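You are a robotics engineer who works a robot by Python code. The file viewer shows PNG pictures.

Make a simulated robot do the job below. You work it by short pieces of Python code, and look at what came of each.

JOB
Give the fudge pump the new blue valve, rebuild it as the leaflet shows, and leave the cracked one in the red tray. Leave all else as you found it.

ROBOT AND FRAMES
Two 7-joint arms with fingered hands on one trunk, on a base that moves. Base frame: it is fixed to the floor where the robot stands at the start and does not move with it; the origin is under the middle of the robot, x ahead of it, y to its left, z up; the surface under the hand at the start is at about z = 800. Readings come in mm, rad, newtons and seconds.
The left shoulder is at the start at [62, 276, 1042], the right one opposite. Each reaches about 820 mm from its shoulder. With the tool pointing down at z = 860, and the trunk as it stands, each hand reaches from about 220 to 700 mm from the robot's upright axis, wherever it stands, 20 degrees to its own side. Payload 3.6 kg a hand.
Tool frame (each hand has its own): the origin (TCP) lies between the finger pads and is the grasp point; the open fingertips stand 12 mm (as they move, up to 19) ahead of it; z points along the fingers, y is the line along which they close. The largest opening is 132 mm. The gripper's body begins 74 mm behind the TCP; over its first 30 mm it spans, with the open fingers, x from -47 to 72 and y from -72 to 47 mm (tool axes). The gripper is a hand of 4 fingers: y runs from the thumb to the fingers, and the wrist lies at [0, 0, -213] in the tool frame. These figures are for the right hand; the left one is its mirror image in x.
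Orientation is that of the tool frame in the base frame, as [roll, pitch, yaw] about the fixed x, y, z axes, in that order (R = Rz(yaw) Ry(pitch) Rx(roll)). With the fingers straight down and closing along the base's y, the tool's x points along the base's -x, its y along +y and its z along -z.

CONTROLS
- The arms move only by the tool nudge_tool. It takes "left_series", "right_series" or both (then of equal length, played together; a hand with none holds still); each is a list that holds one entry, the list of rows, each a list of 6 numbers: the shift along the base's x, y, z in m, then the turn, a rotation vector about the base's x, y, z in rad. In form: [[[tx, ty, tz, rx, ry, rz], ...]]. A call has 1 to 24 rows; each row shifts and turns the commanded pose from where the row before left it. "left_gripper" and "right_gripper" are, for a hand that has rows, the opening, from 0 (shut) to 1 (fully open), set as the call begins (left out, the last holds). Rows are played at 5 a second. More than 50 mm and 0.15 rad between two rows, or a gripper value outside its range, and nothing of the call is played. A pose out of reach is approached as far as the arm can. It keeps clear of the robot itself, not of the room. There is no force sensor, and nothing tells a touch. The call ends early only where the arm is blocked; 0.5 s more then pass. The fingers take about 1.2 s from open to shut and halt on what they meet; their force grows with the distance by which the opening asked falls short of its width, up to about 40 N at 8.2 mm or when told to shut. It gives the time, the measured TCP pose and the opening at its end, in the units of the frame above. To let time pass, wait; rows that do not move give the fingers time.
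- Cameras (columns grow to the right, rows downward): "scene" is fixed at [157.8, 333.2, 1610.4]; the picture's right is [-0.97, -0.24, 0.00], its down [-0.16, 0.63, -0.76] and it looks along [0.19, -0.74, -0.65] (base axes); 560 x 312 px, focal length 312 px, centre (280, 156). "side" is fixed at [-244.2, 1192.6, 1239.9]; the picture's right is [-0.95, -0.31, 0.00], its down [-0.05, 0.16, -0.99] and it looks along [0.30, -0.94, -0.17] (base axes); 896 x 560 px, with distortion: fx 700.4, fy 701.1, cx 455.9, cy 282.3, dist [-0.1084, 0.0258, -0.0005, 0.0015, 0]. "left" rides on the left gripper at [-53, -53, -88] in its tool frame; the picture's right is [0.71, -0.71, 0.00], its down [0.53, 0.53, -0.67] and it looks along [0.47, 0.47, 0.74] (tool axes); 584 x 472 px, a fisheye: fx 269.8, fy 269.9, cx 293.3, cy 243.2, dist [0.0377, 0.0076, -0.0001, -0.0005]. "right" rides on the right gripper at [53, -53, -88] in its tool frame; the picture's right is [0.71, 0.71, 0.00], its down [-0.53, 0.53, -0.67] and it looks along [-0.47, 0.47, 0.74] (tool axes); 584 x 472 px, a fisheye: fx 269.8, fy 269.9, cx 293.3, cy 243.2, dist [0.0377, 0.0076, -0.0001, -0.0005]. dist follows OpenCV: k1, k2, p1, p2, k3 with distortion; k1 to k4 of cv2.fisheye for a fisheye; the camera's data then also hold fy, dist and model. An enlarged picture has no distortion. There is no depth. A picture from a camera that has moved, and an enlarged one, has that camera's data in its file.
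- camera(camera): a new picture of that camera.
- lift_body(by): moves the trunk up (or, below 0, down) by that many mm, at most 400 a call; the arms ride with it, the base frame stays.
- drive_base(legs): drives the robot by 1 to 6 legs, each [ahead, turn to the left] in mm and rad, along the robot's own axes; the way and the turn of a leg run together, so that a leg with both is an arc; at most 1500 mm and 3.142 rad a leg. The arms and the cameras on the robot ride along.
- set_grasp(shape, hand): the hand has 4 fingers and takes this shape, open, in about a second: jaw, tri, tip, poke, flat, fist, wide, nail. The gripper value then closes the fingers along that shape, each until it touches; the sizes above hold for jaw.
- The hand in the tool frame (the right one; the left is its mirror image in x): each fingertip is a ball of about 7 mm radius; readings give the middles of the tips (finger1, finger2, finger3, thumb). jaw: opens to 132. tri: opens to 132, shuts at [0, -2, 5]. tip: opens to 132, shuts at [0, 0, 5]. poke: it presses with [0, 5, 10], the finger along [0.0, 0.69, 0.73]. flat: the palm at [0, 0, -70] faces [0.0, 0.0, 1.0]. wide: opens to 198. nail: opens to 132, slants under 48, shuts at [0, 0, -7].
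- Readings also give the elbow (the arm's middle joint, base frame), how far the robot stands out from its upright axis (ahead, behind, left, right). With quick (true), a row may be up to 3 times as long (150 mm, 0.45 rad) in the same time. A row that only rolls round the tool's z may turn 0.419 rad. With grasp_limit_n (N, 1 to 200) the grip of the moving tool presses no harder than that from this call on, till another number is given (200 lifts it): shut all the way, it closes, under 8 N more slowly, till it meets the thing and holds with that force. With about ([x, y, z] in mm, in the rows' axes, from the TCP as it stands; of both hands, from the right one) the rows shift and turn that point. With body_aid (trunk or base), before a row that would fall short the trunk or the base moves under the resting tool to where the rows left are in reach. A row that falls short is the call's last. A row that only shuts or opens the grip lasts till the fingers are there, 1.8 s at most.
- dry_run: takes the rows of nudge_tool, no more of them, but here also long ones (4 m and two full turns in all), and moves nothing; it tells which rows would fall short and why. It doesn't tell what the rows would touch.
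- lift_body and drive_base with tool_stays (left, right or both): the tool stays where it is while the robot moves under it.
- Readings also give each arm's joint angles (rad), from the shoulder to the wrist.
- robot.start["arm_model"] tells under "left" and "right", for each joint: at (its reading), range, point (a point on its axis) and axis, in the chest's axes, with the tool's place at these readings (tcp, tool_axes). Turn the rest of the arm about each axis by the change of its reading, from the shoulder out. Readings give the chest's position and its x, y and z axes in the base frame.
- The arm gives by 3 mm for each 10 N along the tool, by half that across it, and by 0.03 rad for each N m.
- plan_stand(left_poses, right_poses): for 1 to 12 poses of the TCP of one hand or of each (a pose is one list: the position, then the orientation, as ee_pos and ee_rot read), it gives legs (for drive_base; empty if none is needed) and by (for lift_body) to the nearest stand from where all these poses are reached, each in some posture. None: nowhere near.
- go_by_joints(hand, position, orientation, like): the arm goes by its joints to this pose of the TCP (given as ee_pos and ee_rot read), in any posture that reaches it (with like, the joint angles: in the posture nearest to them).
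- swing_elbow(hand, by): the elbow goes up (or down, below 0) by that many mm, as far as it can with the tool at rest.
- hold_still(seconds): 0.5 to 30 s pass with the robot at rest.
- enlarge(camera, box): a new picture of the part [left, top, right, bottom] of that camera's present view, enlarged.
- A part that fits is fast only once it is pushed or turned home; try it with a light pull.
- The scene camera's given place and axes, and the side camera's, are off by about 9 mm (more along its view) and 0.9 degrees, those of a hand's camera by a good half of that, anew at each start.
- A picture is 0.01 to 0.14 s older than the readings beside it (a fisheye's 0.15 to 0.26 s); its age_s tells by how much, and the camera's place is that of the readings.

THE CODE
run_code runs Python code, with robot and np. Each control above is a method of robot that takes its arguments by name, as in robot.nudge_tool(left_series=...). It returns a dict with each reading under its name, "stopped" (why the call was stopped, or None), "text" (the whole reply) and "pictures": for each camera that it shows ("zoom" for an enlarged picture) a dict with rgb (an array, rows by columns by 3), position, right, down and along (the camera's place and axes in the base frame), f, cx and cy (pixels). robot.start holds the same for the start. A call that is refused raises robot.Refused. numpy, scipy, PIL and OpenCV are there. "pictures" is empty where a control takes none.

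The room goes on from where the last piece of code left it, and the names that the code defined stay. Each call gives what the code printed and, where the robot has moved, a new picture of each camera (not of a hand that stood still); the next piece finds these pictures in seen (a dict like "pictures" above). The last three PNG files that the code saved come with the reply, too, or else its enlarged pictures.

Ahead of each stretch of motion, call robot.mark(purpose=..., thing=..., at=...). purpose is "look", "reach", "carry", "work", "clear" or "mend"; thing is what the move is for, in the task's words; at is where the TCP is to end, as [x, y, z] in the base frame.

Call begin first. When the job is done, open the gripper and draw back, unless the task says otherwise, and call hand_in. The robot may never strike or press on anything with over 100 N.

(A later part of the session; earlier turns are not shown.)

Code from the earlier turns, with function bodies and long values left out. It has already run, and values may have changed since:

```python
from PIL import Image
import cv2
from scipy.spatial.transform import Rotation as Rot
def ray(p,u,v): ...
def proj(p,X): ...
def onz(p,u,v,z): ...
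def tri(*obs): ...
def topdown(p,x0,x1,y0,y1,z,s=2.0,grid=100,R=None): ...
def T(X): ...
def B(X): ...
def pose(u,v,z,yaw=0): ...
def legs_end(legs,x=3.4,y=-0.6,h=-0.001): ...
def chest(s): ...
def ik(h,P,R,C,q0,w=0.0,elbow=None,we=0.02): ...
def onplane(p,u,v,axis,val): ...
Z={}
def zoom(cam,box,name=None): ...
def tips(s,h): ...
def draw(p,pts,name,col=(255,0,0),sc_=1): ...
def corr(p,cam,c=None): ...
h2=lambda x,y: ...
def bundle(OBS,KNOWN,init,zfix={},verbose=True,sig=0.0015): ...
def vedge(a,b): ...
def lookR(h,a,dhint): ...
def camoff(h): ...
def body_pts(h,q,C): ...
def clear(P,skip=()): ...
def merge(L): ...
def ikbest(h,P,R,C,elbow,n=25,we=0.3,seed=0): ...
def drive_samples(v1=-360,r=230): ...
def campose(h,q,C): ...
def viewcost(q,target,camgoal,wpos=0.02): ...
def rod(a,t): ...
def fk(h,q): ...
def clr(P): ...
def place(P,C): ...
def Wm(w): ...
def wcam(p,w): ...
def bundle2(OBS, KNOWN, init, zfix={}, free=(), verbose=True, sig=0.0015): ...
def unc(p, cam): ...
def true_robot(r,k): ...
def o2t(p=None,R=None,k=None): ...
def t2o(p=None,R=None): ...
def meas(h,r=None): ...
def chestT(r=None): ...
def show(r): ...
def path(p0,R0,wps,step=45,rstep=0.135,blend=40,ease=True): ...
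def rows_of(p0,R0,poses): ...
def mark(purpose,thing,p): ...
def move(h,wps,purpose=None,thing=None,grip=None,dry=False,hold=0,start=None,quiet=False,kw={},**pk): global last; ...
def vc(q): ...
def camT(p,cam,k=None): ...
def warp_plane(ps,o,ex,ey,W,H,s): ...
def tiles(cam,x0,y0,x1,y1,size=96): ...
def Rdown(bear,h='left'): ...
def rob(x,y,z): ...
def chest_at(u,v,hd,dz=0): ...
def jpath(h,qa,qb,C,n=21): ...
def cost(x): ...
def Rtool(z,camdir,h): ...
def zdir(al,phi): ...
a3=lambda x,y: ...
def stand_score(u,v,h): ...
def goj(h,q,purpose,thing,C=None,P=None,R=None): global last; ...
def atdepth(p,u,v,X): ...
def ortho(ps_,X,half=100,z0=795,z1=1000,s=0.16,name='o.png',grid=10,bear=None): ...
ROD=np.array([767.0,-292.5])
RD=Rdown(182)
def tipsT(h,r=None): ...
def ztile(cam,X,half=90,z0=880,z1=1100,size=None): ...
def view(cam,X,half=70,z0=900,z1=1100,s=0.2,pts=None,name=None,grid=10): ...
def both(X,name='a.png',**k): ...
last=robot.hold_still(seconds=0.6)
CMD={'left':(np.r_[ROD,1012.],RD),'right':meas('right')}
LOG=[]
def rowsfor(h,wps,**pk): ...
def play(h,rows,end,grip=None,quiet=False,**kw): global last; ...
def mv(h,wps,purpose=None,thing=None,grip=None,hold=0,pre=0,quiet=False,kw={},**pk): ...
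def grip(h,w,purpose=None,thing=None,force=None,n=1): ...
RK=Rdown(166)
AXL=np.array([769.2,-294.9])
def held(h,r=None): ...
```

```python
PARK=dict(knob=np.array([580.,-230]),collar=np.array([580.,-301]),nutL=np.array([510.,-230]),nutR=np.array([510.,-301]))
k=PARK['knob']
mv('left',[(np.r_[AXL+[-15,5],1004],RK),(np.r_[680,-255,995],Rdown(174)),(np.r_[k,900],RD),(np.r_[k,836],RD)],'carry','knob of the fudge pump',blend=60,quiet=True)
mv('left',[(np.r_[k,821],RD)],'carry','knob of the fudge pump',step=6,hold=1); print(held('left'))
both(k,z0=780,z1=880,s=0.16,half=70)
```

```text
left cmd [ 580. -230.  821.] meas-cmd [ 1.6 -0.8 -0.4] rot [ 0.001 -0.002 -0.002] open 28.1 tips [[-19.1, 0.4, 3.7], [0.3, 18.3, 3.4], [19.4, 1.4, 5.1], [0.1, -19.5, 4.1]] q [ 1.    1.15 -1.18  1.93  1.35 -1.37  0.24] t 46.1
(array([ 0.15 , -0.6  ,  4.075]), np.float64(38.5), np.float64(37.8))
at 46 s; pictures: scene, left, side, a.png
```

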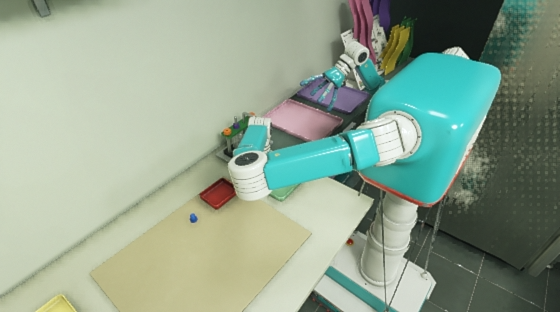

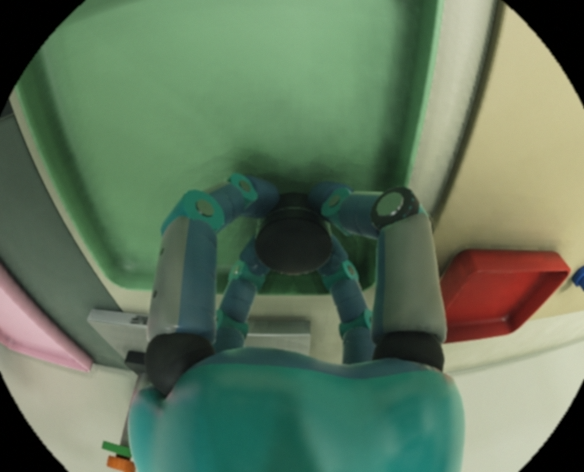

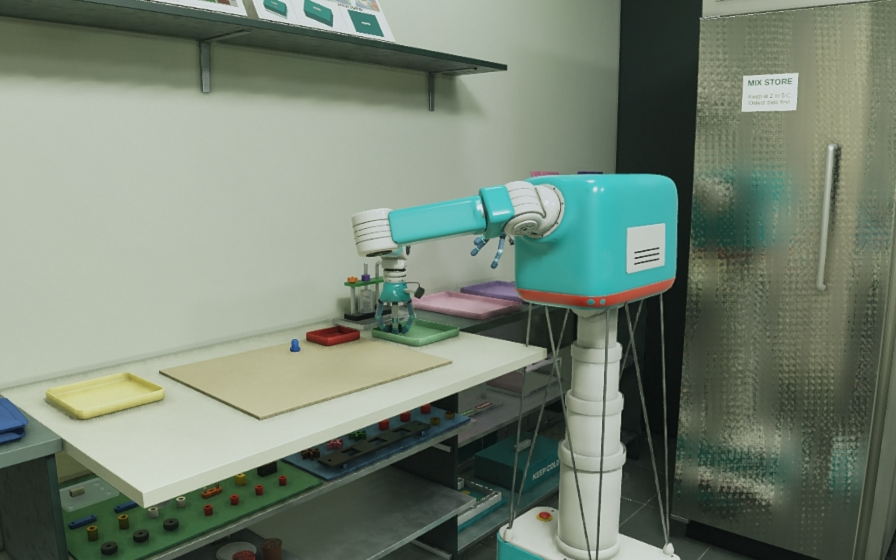

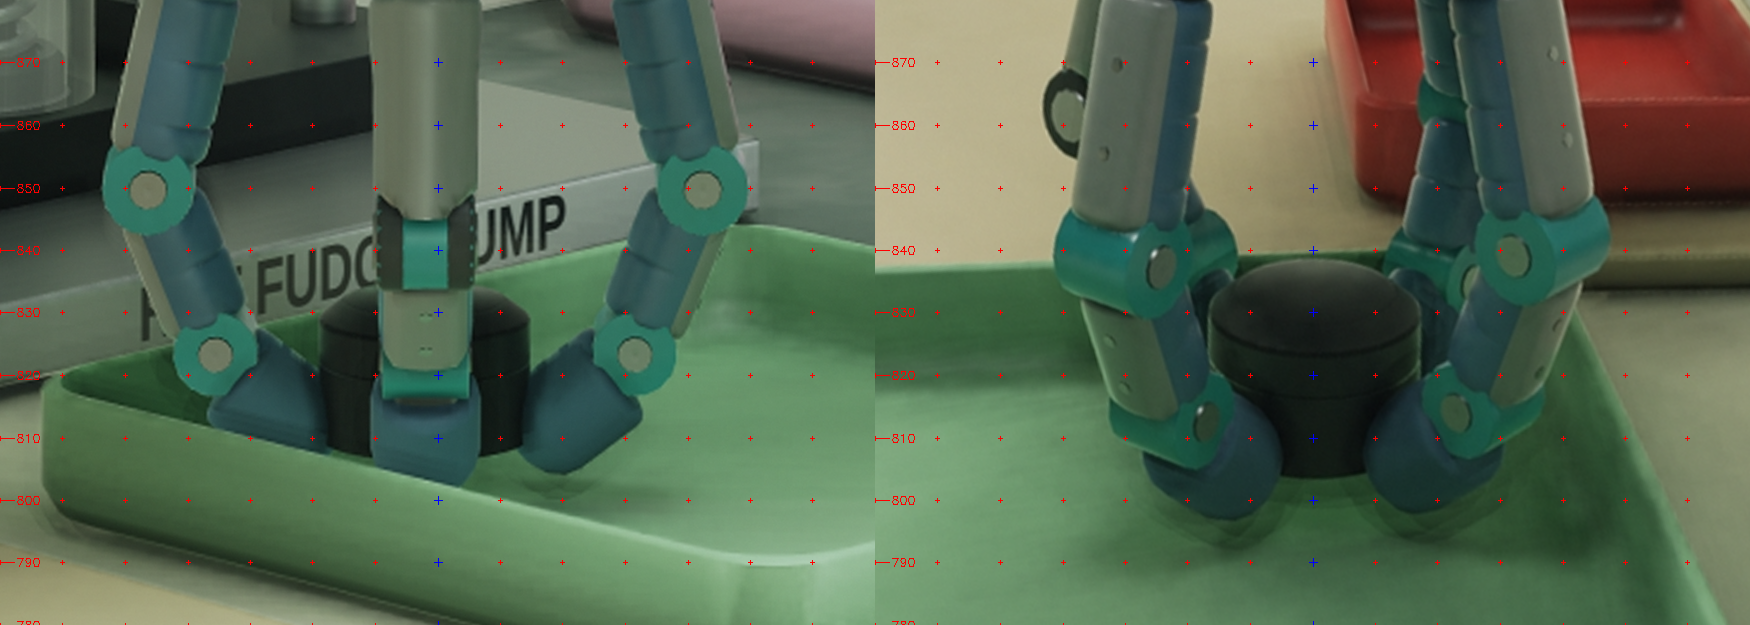

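```python
mv('left',[(np.r_[k,818.5],RD)],'carry','knob of the fudge pump')
grip('left',46,'clear','knob of the fudge pump',n=3)
both(k,z0=780,z1=880,s=0.16,half=70,name='a.png')
Z['knob_park']=zoom('left',[190,110,400,320]); Image.fromarray(Z['knob_park']['rgb']).save('b.png')
Z['rs']=zoom('right',[185,125,282,222]); Image.fromarray(cv2.resize(Z['rs']['rgb'],None,fx=2,fy=2,interpolation=cv2.INTER_CUBIC)).save('c.png')
```

```text
left cmd [ 580.  -230.   818.5] meas-cmd [ 0.6 -0.8 -0.6] rot [ 0.001 -0.002 -0.002] open 28.1 tips [[-19.1, 0.4, 3.7], [0.3, 18.3, 3.4], [19.4, 1.4, 5.1], [0.1, -19.5, 4.1]] q [ 1.    1.15 -1.18  1.93  1.34 -1.37  0.24] t 46.8
left cmd [ 580.  -230.   818.5] meas-cmd [ 0.6 -0.9 -0.4] rot [ 0.003 -0.003 -0.002] open 45.5 tips [[-29.5, -0.7, 4.8], [0.2, 29.8, 4.8], [29.2, -0.7, 4.5], [0.2, -28.9, 4.7]] q [ 1.    1.15 -1.18  1.93  1.34 -1.37  0.24] t 48.4
at 48 s; pictures: scene, left, side, a.png, b.png, c.png
```

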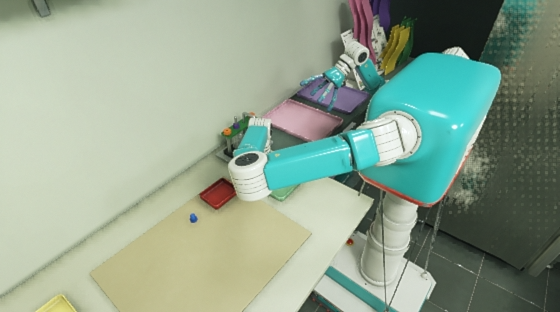

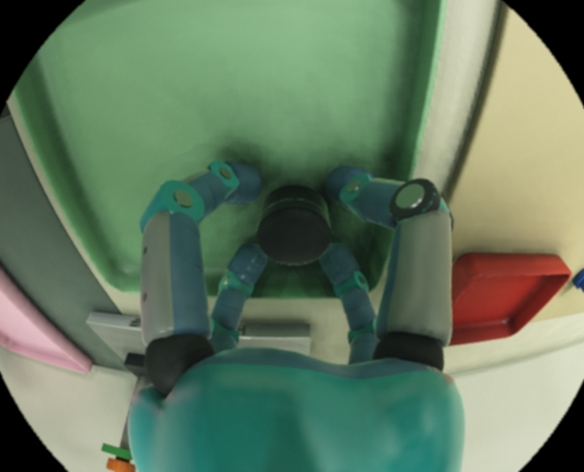

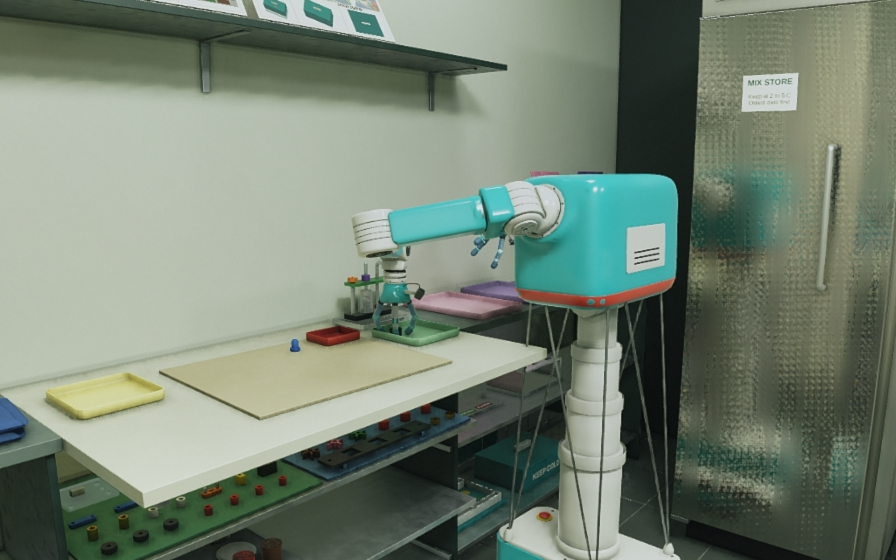

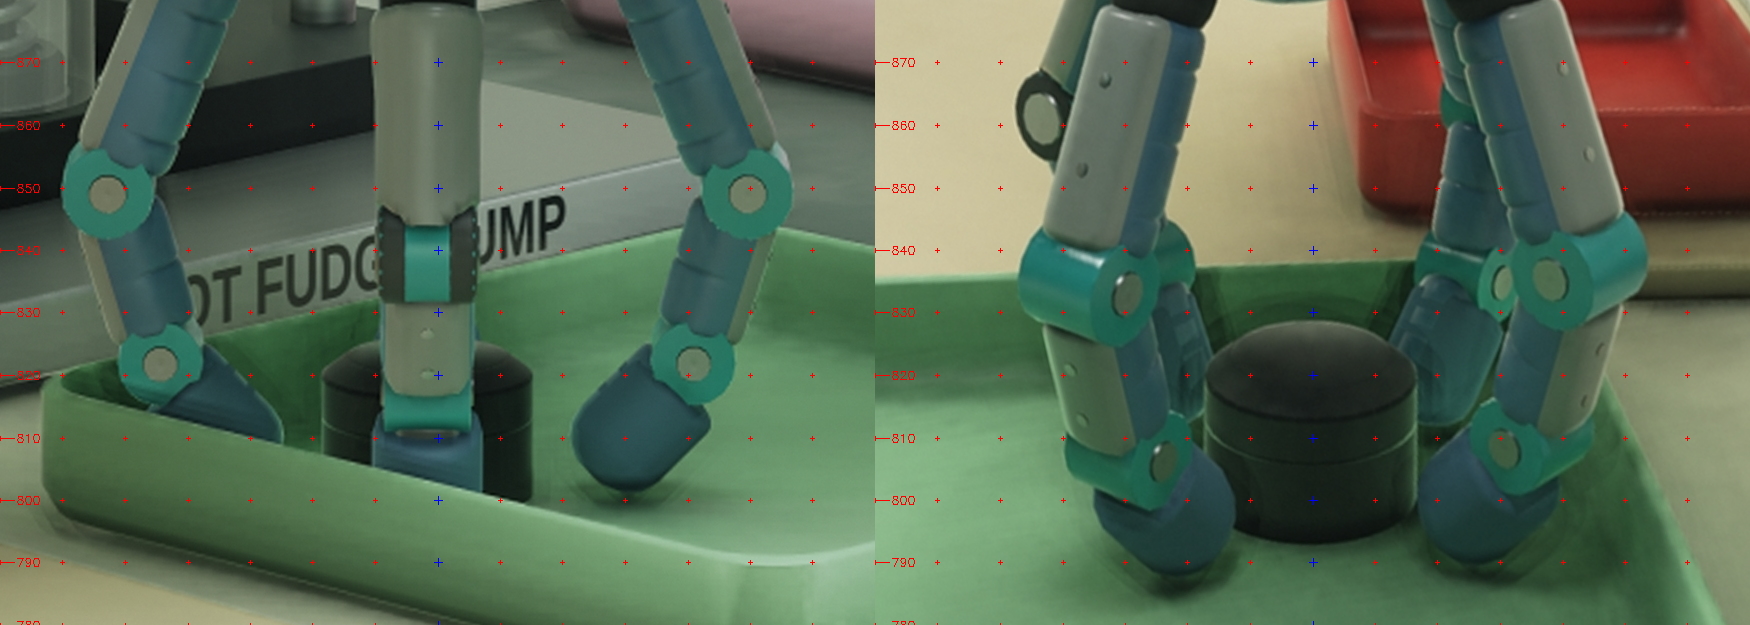

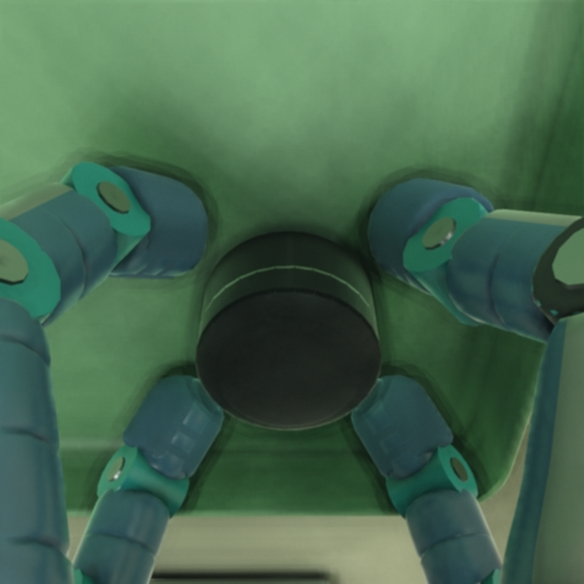

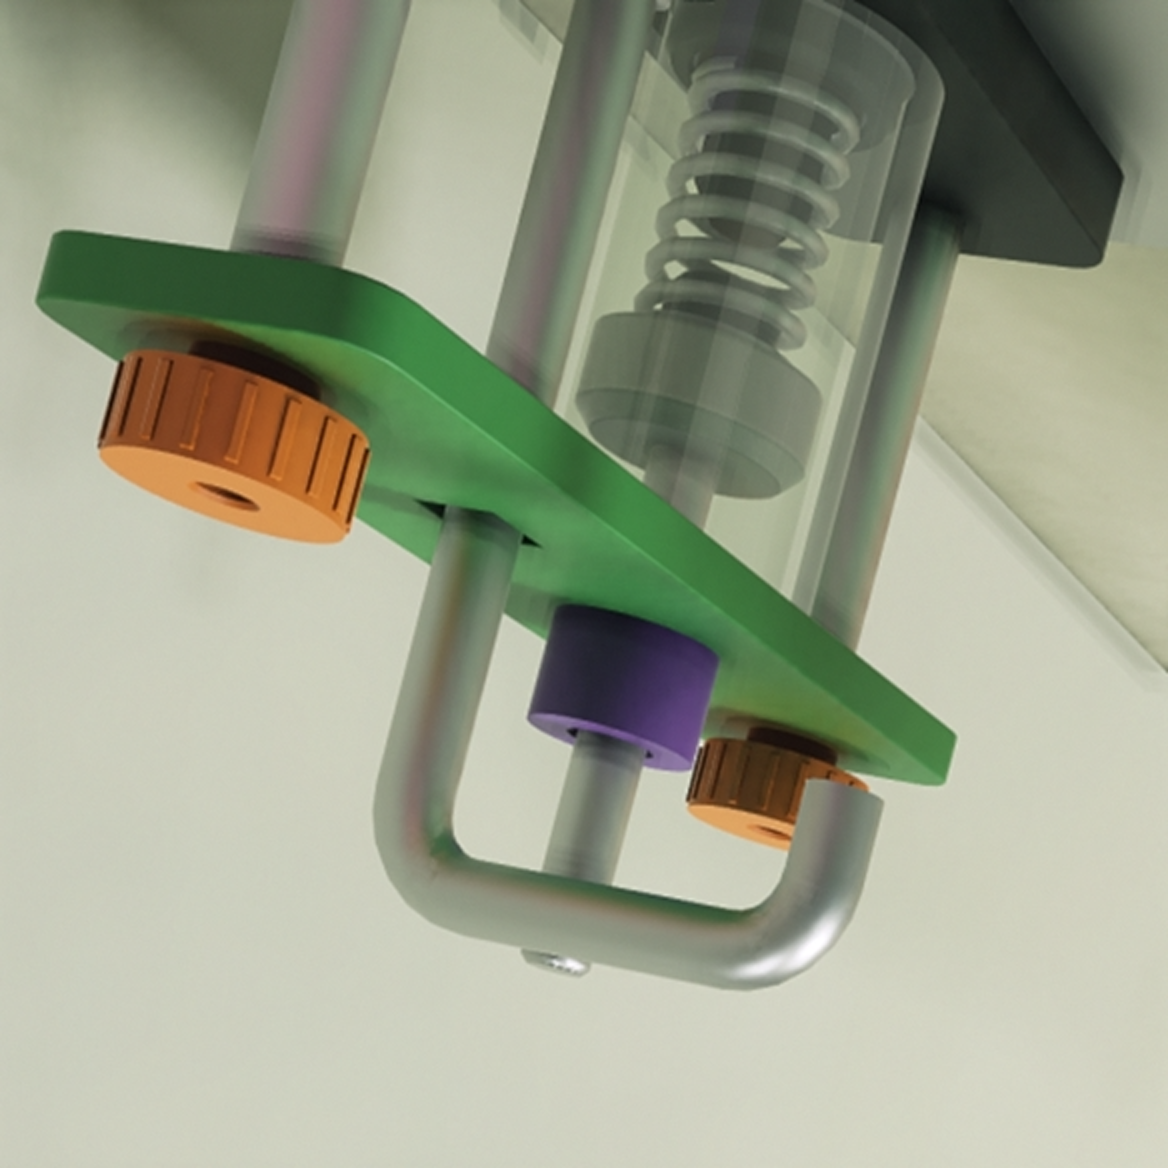

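```python
rs=camT(Z['rs'],'right'); ps=camT(Z['ps'],'side')
F={}
for n,a,b in (('hole',(484,520),(972,388)),('nozzle',(846,788),(1206,284)),('nutR',(227,493),(1150,277)),('nutL',(776,829),(591,366)),('collar',(611,741),(801,327))):
    X,e=tri((rs,*h2(*a)),(ps,*h2(*b))); F[n]=X; print(n,X.round(1),e.round(1))
mid=(F['hole']+F['nozzle'])/2; td=F['hole']-F['nozzle']; td[2]=0; print('len',np.linalg.norm(td),np.degrees(np.arctan2(td[1],td[0]))); td/=np.linalg.norm(td)
print('top tube z',atdepth(ps,*h2(1088,147),mid),atdepth(rs,*h2(612,923),mid))
Rz2=Rot.from_euler('z',2,degrees=True).as_matrix()
zS=Rz2@zdir(18,42); nS=np.cross(zS,Rz2@[1,0,0]); nS/=np.linalg.norm(nS); print(zS,nS)
RS=Rtool(zS,nS,'right'); print('cam',RS@camoff('right'))
GS=np.r_[mid[:2],964.]-4*zS
move('right',[(GS-75*zS+[-30,-20,0],RS),(GS-45*zS,RS)],dry=True);
move('right',[(GS,RS),(GS+[0,0,100],RS)],dry=True);
```

```text
hole [ 770.5 -336.1  914.8] [0.7 0.7]
nozzle [ 710.2 -338.2  940.4] [0.4 0.4]
nutR [ 772.5 -382.2  930. ] [0.7 0.7]
nutL [ 767.  -244.   929.6] [0.9 0.9]
collar [ 769.4 -294.5  931. ] [0.5 0.5]
len 60.334308645952966 1.9892248199919444
top tube z [ 740.117 -337.368  962.621] [ 738.089 -335.828  961.964]
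[ 0.287  0.647 -0.707] [ 0.026 -0.743 -0.669]
cam [ -23.279 -112.584   12.042]
7 rows
every row is in reach
right fingertips at the last pose, as now bent (base frame): [[457.0, -631.0, 949.0], [485.0, -561.0, 1017.0], [567.0, -617.0, 1041.0], [539.0, -688.0, 972.0]]
10 rows
every row is in reach
right fingertips at the last pose, as now bent (base frame): [[481.0, -610.0, 1017.0], [509.0, -540.0, 1086.0], [591.0, -596.0, 1109.0], [563.0, -667.0, 1041.0]]
at 48 s; pictures: scene, side
```

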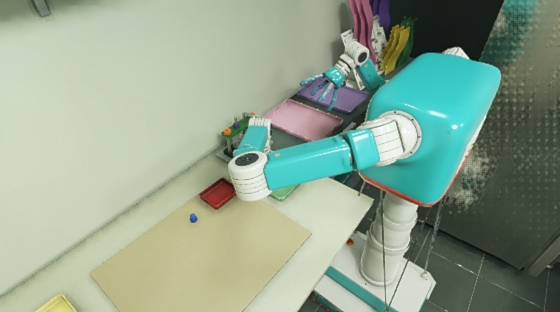

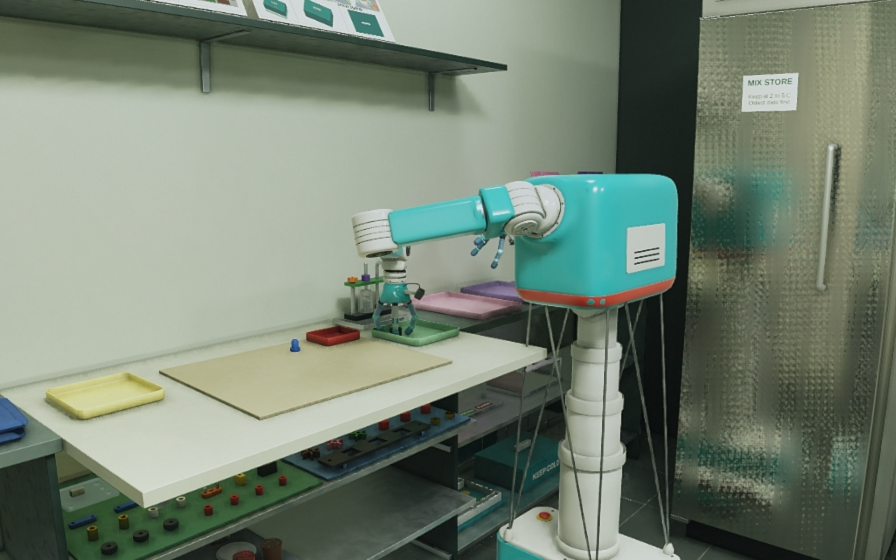

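```python
def mv2(wl,wr,purpose,thing,at,gl=None,gr=None,hold=0,pkl={},pkr={},prel=0,prer=0):
    global last
    rl,el=rowsfor('left',wl,**pkl); rr,er=rowsfor('right',wr,**pkr); z=[[0.]*6]
    rl=z*prel+rl; rr=z*prer+rr; n=max(len(rl),len(rr))+hold; rl+=z*(n-len(rl)); rr+=z*(n-len(rr)); assert n<=24,n
    mark(purpose,thing,(el if at=='left' else er)[0]); a={}
    if gl is not None: a['left_gripper']=gl/132
    if gr is not None: a['right_gripper']=gr/132
    last=robot.nudge_tool(left_series=[rl],right_series=[rr],**a)
    for h,e in (('left',el),('right',er)):
        CMD[h]=meas(h) if last['stopped'] else (np.array(e[0],float),e[1]); p,R=meas(h)
        print(h,'cmd',np.round(e[0],1),'meas-cmd',(p-e[0]).round(1),'rot',Rot.from_matrix(R@e[1].T).as_rotvec().round(3),'open',last[h+'_opening'],'tips',last[h+'_fingertips'],'q',np.round(last[h+'_joint angles'],2),'elbow',o2t(last[h+'_elbow'])[0].round())
    print('t',last['time'],'stopped',last['stopped'])
GS=np.r_[mid[:2],962.5]-4*zS
mv2([(np.r_[k,885],RD),([625,-215,990],Rdown(170))],[(GS-95*zS+[-25,-15,0],RS),(GS-42*zS,RS)],'reach','spout of the fudge pump','right',gr=38,hold=3,pkl=dict(step=28,blend=50),pkr=dict(step=24,blend=60))
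a=view('side',mid,z0=900,z1=1060,half=80,pts=np.vstack([tipsT('right'),meas('right')[0]])); b=view('left',mid,z0=900,z1=1060,half=80,pts=np.vstack([tipsT('right'),meas('right')[0]]))
Image.fromarray(np.hstack([a,b])).save('a.png')
Z['sp_pre']=zoom('right',[170,60,420,310]); draw(camT(Z['sp_pre'],'right'),[GS,GS+4*zS,np.r_[F['hole'][:2],962.5],np.r_[F['nozzle'][:2],962.5],F['nozzle'],F['hole'],F['nutR'],F['nutL'],meas('right')[0]],'b.png',sc_=2)
```

```text
left cmd [ 625. -215.  990.] meas-cmd [-1.   0.4  0.7] rot [-0.002 -0.    -0.001] open 45.4 tips [[-29.5, -0.7, 4.8], [0.2, 29.8, 4.8], [29.2, -0.7, 4.5], [0.0, -28.8, 6.3]] q [ 1.28  1.22 -1.01  1.8   1.65 -1.68 -0.1 ] elbow [ 412.  -19. 1172.]
right cmd [ 727.1 -366.9  995. ] meas-cmd [-1.7  1.9  0.9] rot [0.005 0.    0.003] open 37.2 tips [[25.1, 0.3, 4.7], [0.8, 24.6, 4.5], [-25.0, 0.4, 5.6], [-0.6, -26.3, 5.4]] q [ 1.27 -0.06 -0.5   1.03 -2.27  1.22  1.8 ] elbow [ 486. -709. 1051.]
t 52.2 stopped None
at 52 s; pictures: scene, right, left, side, a.png, b.png
```

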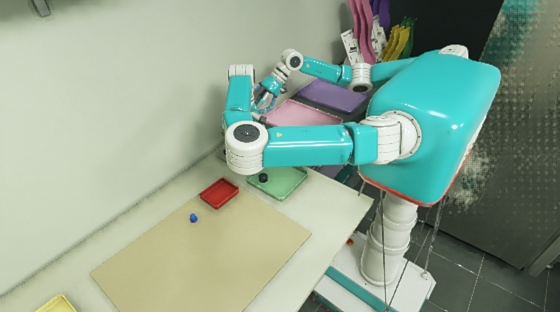

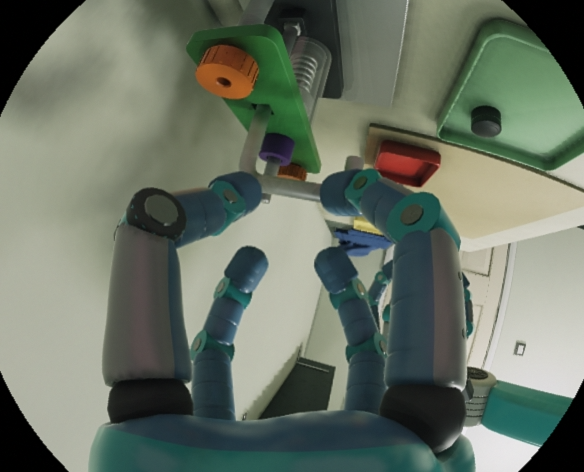

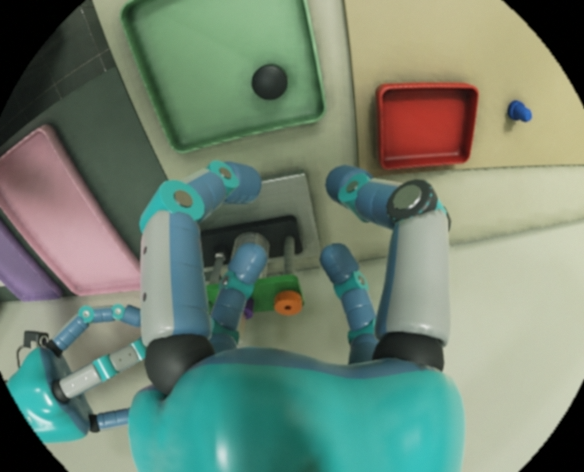

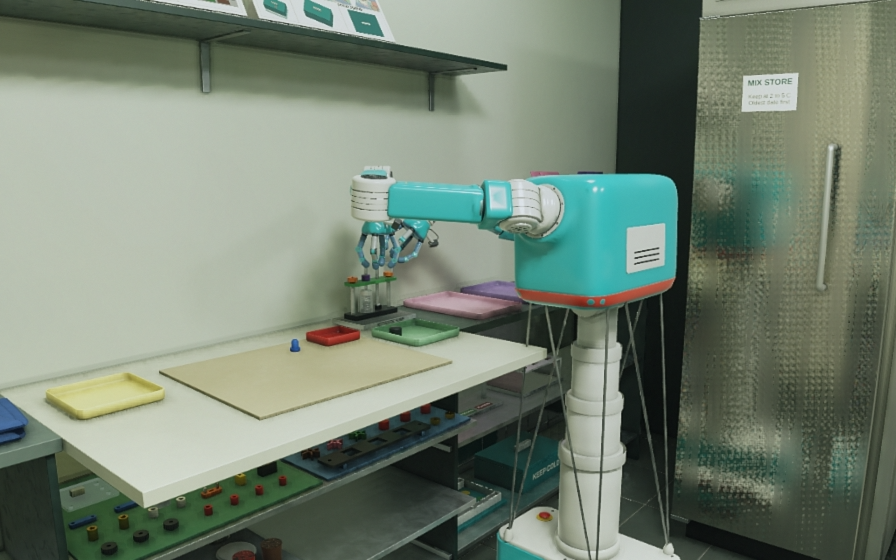

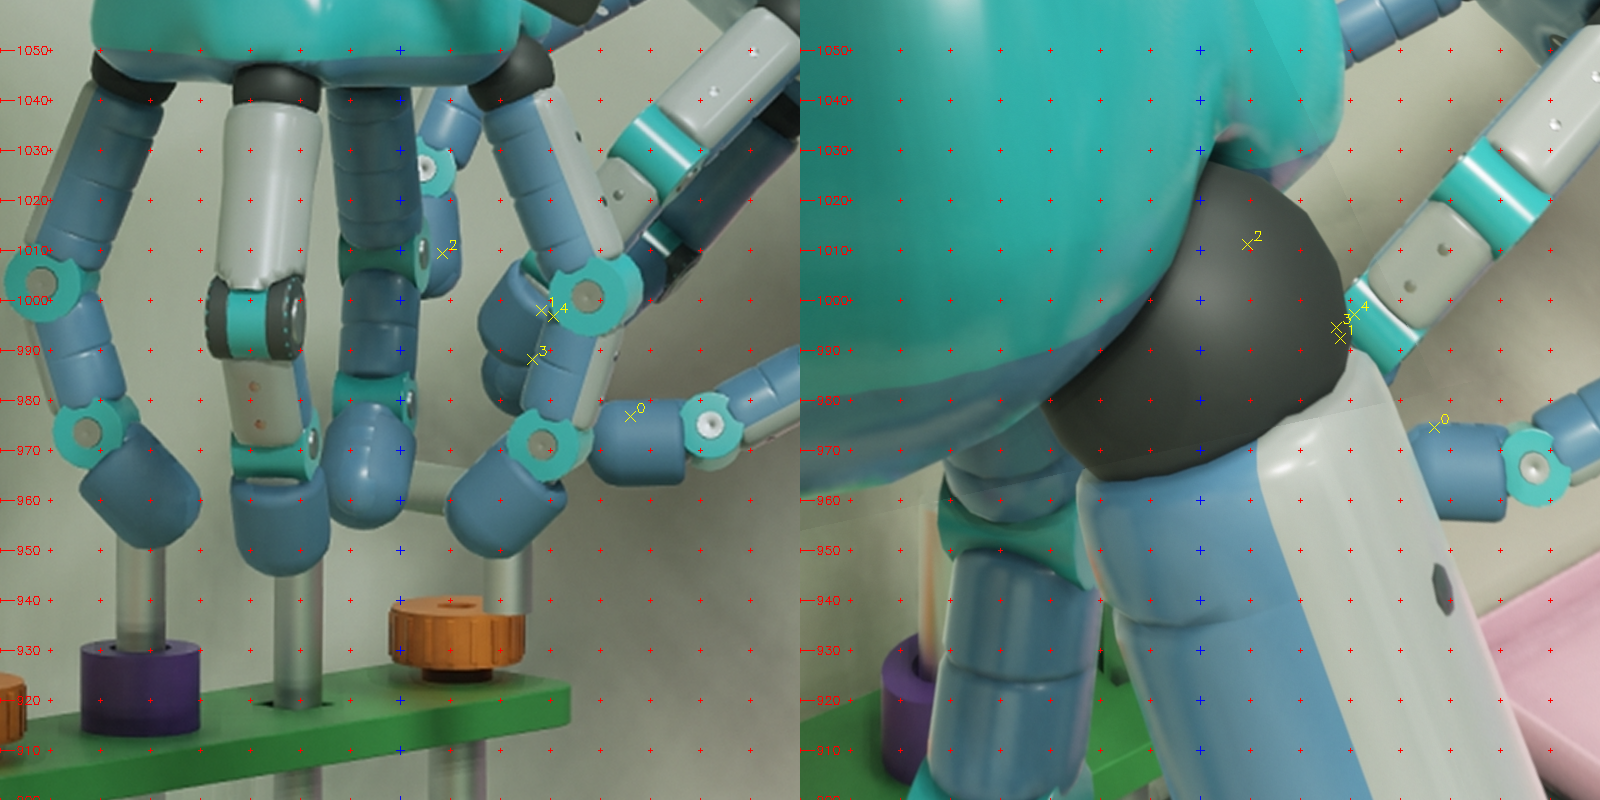

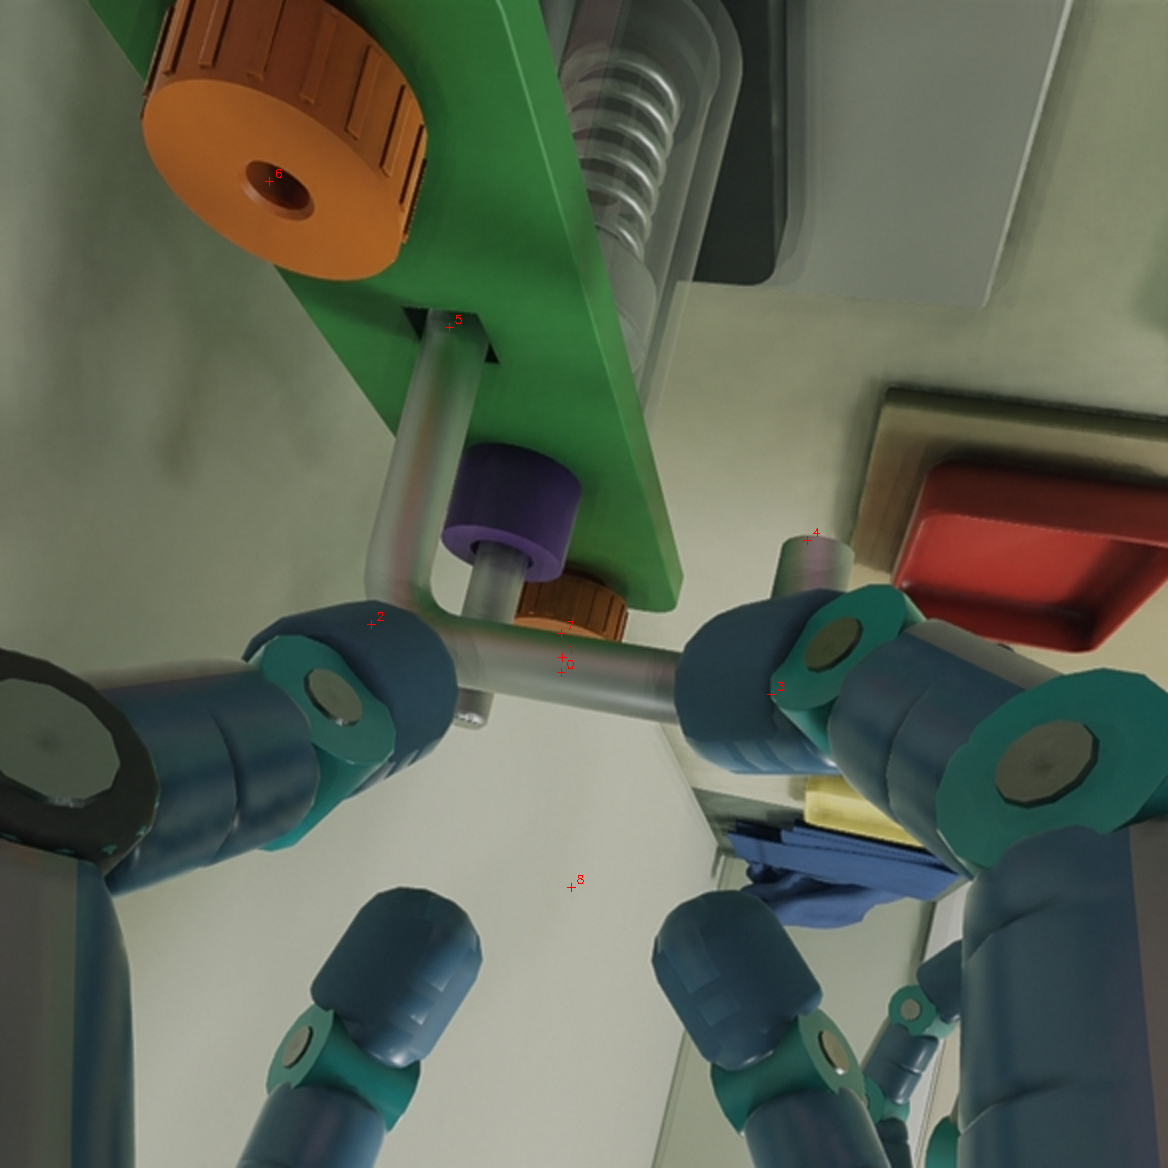

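```python
GS=GS+np.array([-0.8,0,0.8])-(meas('right')[0]-CMD['right'][0])*0.5
mv('right',[(GS-12*zS,RS)],'reach','spout of the fudge pump',step=10,hold=1)
Z['sp_pre2']=zoom('right',[170,60,420,310]); draw(camT(Z['sp_pre2'],'right'),list(tipsT('right'))+[np.r_[mid[:2],962.5],F['nozzle'],F['hole'],F['nutR'],meas('right')[0]],'b.png',sc_=2)
view('side',mid,z0=900,z1=1060,half=80,pts=np.vstack([tipsT('right'),meas('right')[0]]),name='a.png');
```

```text
right cmd [ 735.8 -348.4  974.2] meas-cmd [-0.3  1.5  0.3] rot [0.007 0.001 0.006] open 37.2 tips [[25.1, 0.3, 4.7], [0.8, 24.6, 4.5], [-25.0, 0.4, 5.6], [-0.6, -26.3, 5.4]] q [ 1.31 -0.12 -0.51  0.87 -2.26  1.13  1.73] t 53.4
at 53 s; pictures: scene, right, side, b.png, a.png
```

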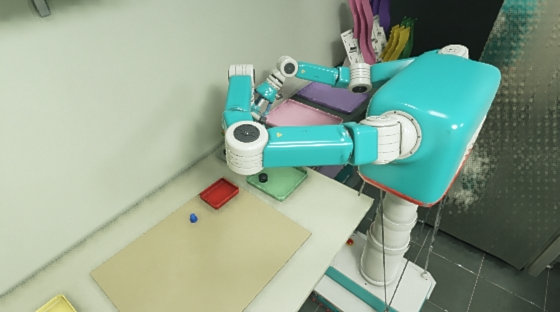

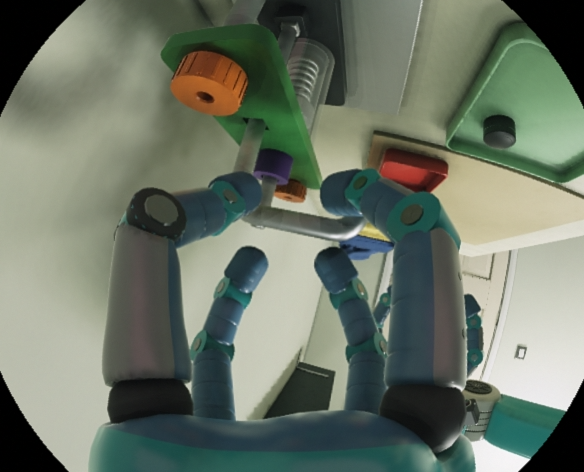

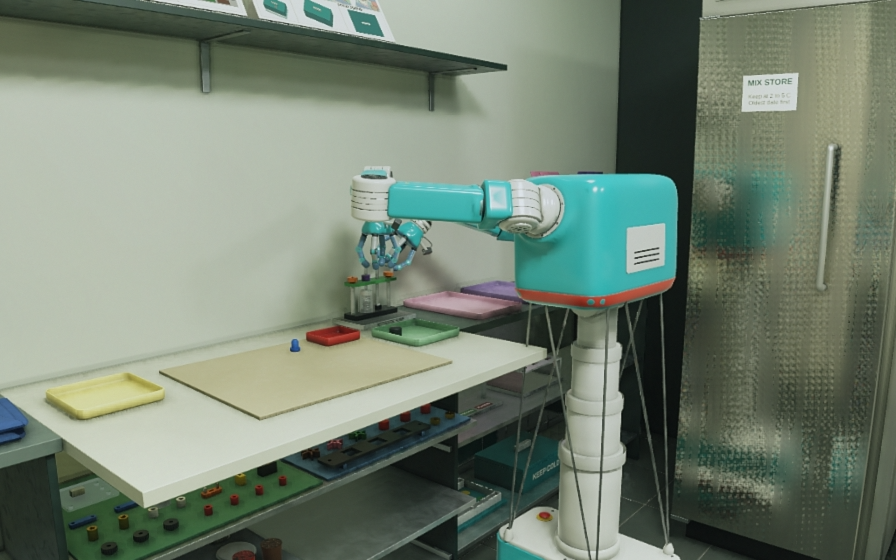

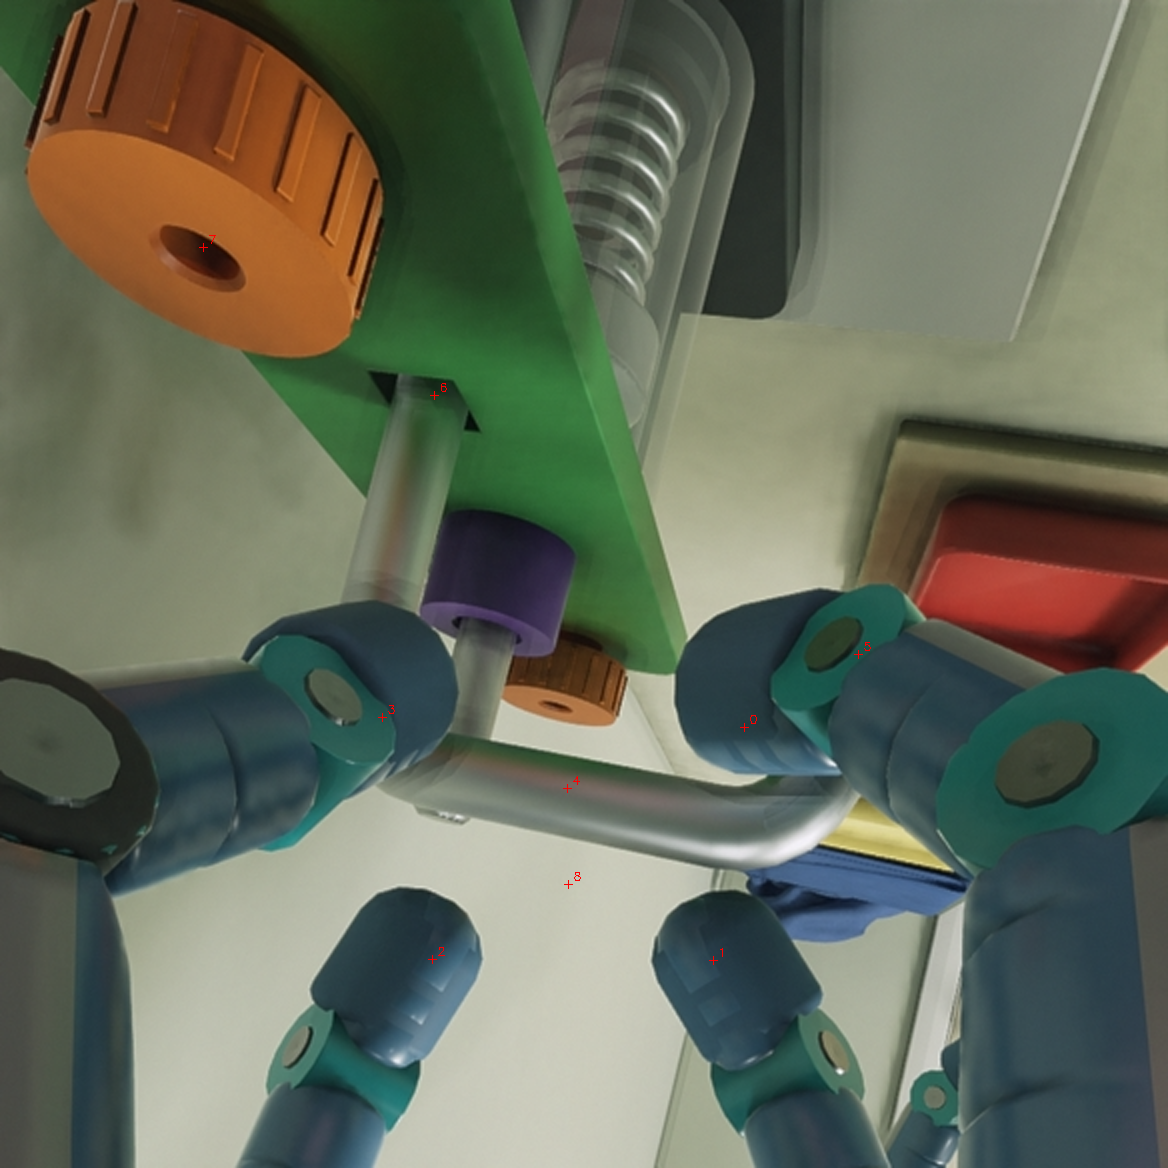

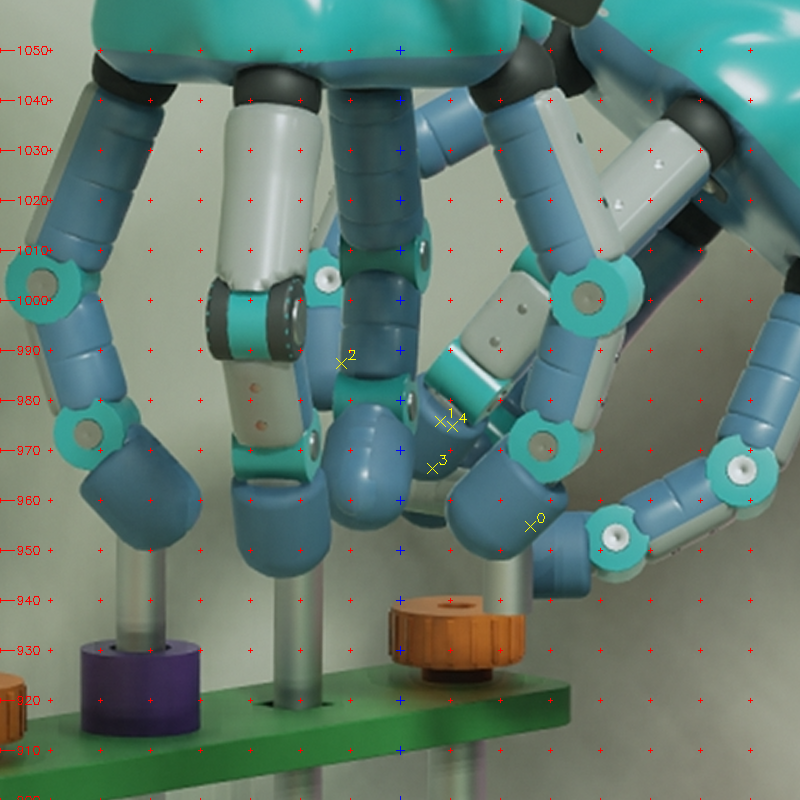

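```python
GS=GS+np.array([0,0,1.8])
mv('right',[(GS,RS)],'reach','spout of the fudge pump',step=6,quiet=True)
grip('right',0,'reach','spout of the fudge pump',force=25,n=5); print(held('right'))
Z['sp_hold']=zoom('right',[170,60,420,310]); draw(camT(Z['sp_hold'],'right'),list(tipsT('right'))+[np.r_[mid[:2],962.5],F['nozzle'],F['hole'],F['nutR'],meas('right')[0]],'b.png',sc_=2)
view('side',mid,z0=810,z1=1010,half=80,name='a.png');
```

```text
right cmd [ 739.2 -340.7  967.5] meas-cmd [-1.6  2.9 -2.6] rot [0.003 0.003 0.004] open 11.3 tips [[4.8, -0.7, 1.3], [-0.4, 5.4, 1.5], [-5.8, -0.7, 1.9], [0.0, -5.3, 1.9]] q [ 1.35 -0.12 -0.57  0.79 -2.19  1.06  1.72] t 56.4
(array([-0.5 ,  0.05,  1.65]), np.float64(10.6), np.float64(10.7))
at 56 s; pictures: scene, right, side, b.png, a.png
```

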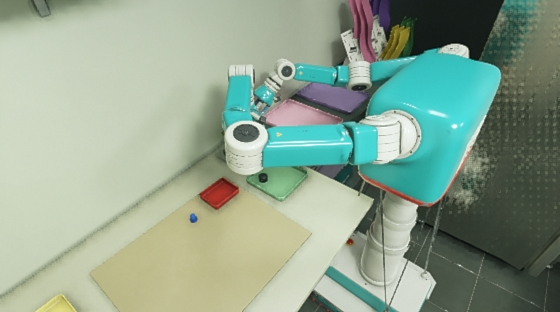

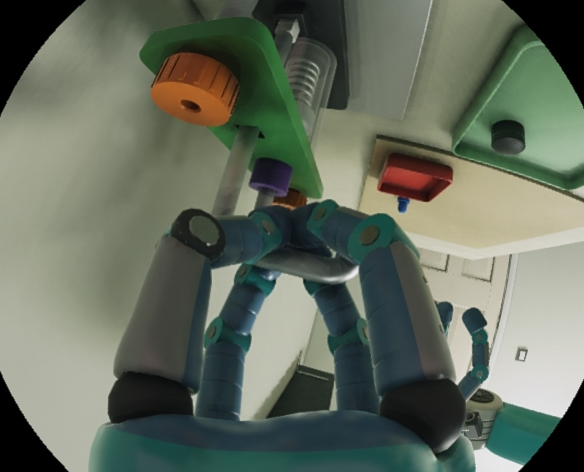

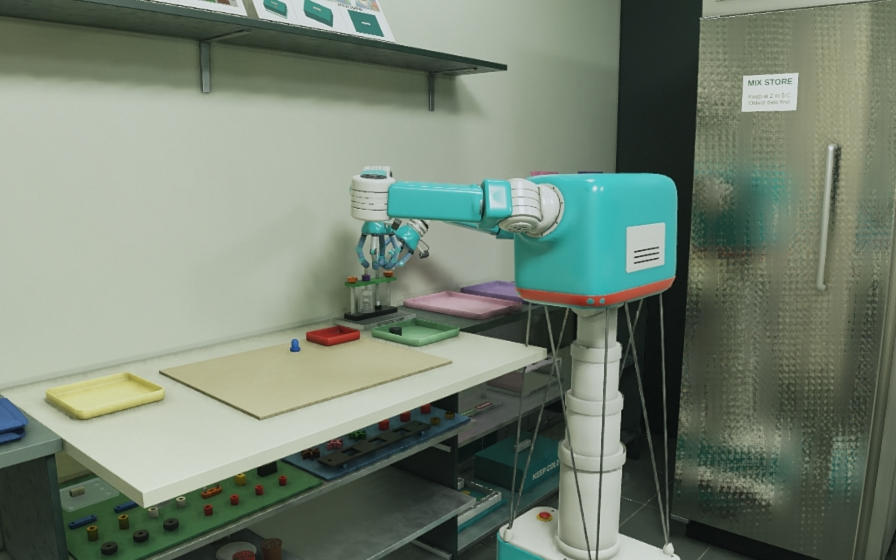

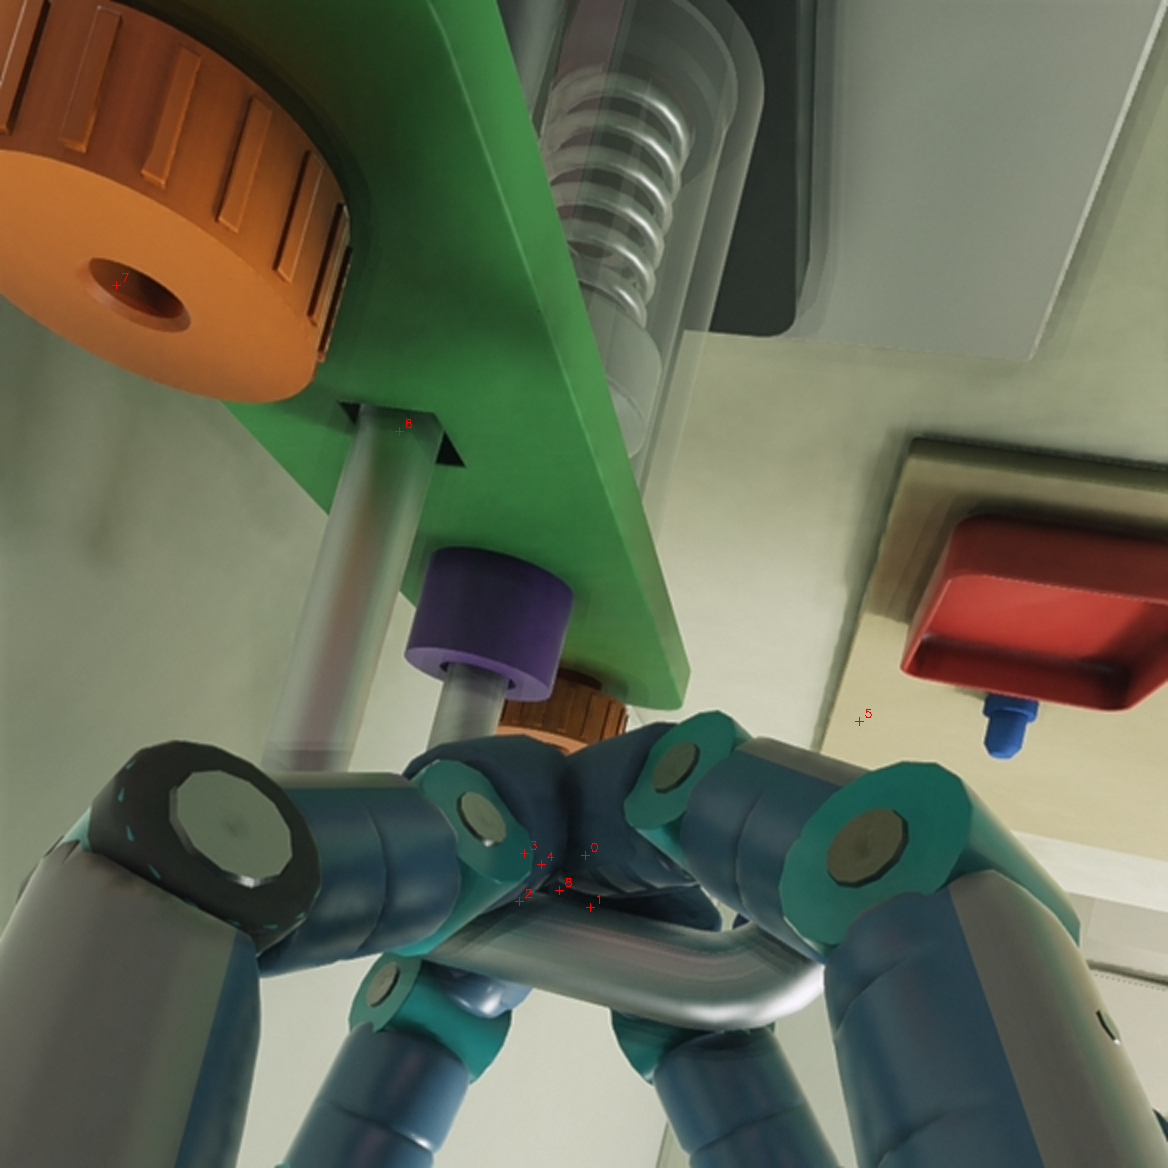

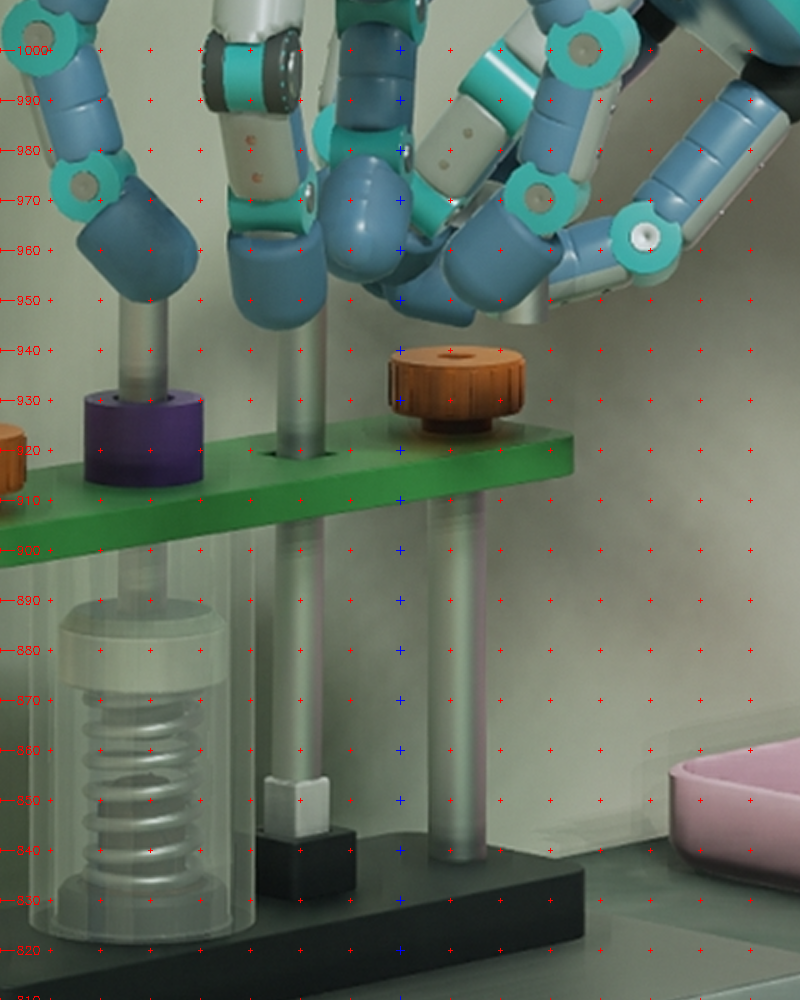

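```python
mv2([([700,-172,995],Rdown(170))],[],'mend','spout of the fudge pump','right',gr=38,hold=4,pkl=dict(step=20))
Z['sp_open']=zoom('right',[170,60,420,310]); draw(camT(Z['sp_open'],'right'),list(tipsT('right'))+[np.r_[mid[:2],962.5],F['nozzle'],F['hole'],F['nutR'],meas('right')[0]],'b.png',sc_=2)
view('side',mid,z0=820,z1=1030,half=85,s=0.16,pts=np.vstack([tipsT('right'),meas('right')[0]]),name='a.png');
view('left',mid,z0=900,z1=1040,half=85,s=0.16,pts=np.vstack([tipsT('right'),meas('right')[0]]),name='c.png');
```

```text
left cmd [ 700. -172.  995.] meas-cmd [-1.3 -0.3  0. ] rot [-0.002 -0.    -0.001] open 45.4 tips [[-29.5, -0.7, 4.8], [0.2, 29.8, 4.8], [29.2, -0.7, 4.5], [0.0, -28.8, 6.3]] q [ 1.33  1.11 -1.03  1.4   1.58 -1.71 -0.39] elbow [ 439.  -43. 1170.]
right cmd [ 739.2 -340.7  967.5] meas-cmd [-2.   0.7 -0.4] rot [0.005 0.    0.003] open 38.0 tips [[25.8, 0.9, 5.6], [0.7, 24.4, 5.2], [-25.8, -0.1, 4.8], [0.2, -24.7, 4.7]] q [ 1.34 -0.12 -0.57  0.8  -2.19  1.06  1.72] elbow [ 480. -686. 1068.]
t 58.5 stopped None
at 59 s; pictures: scene, right, left, side, b.png, a.png, c.png
```

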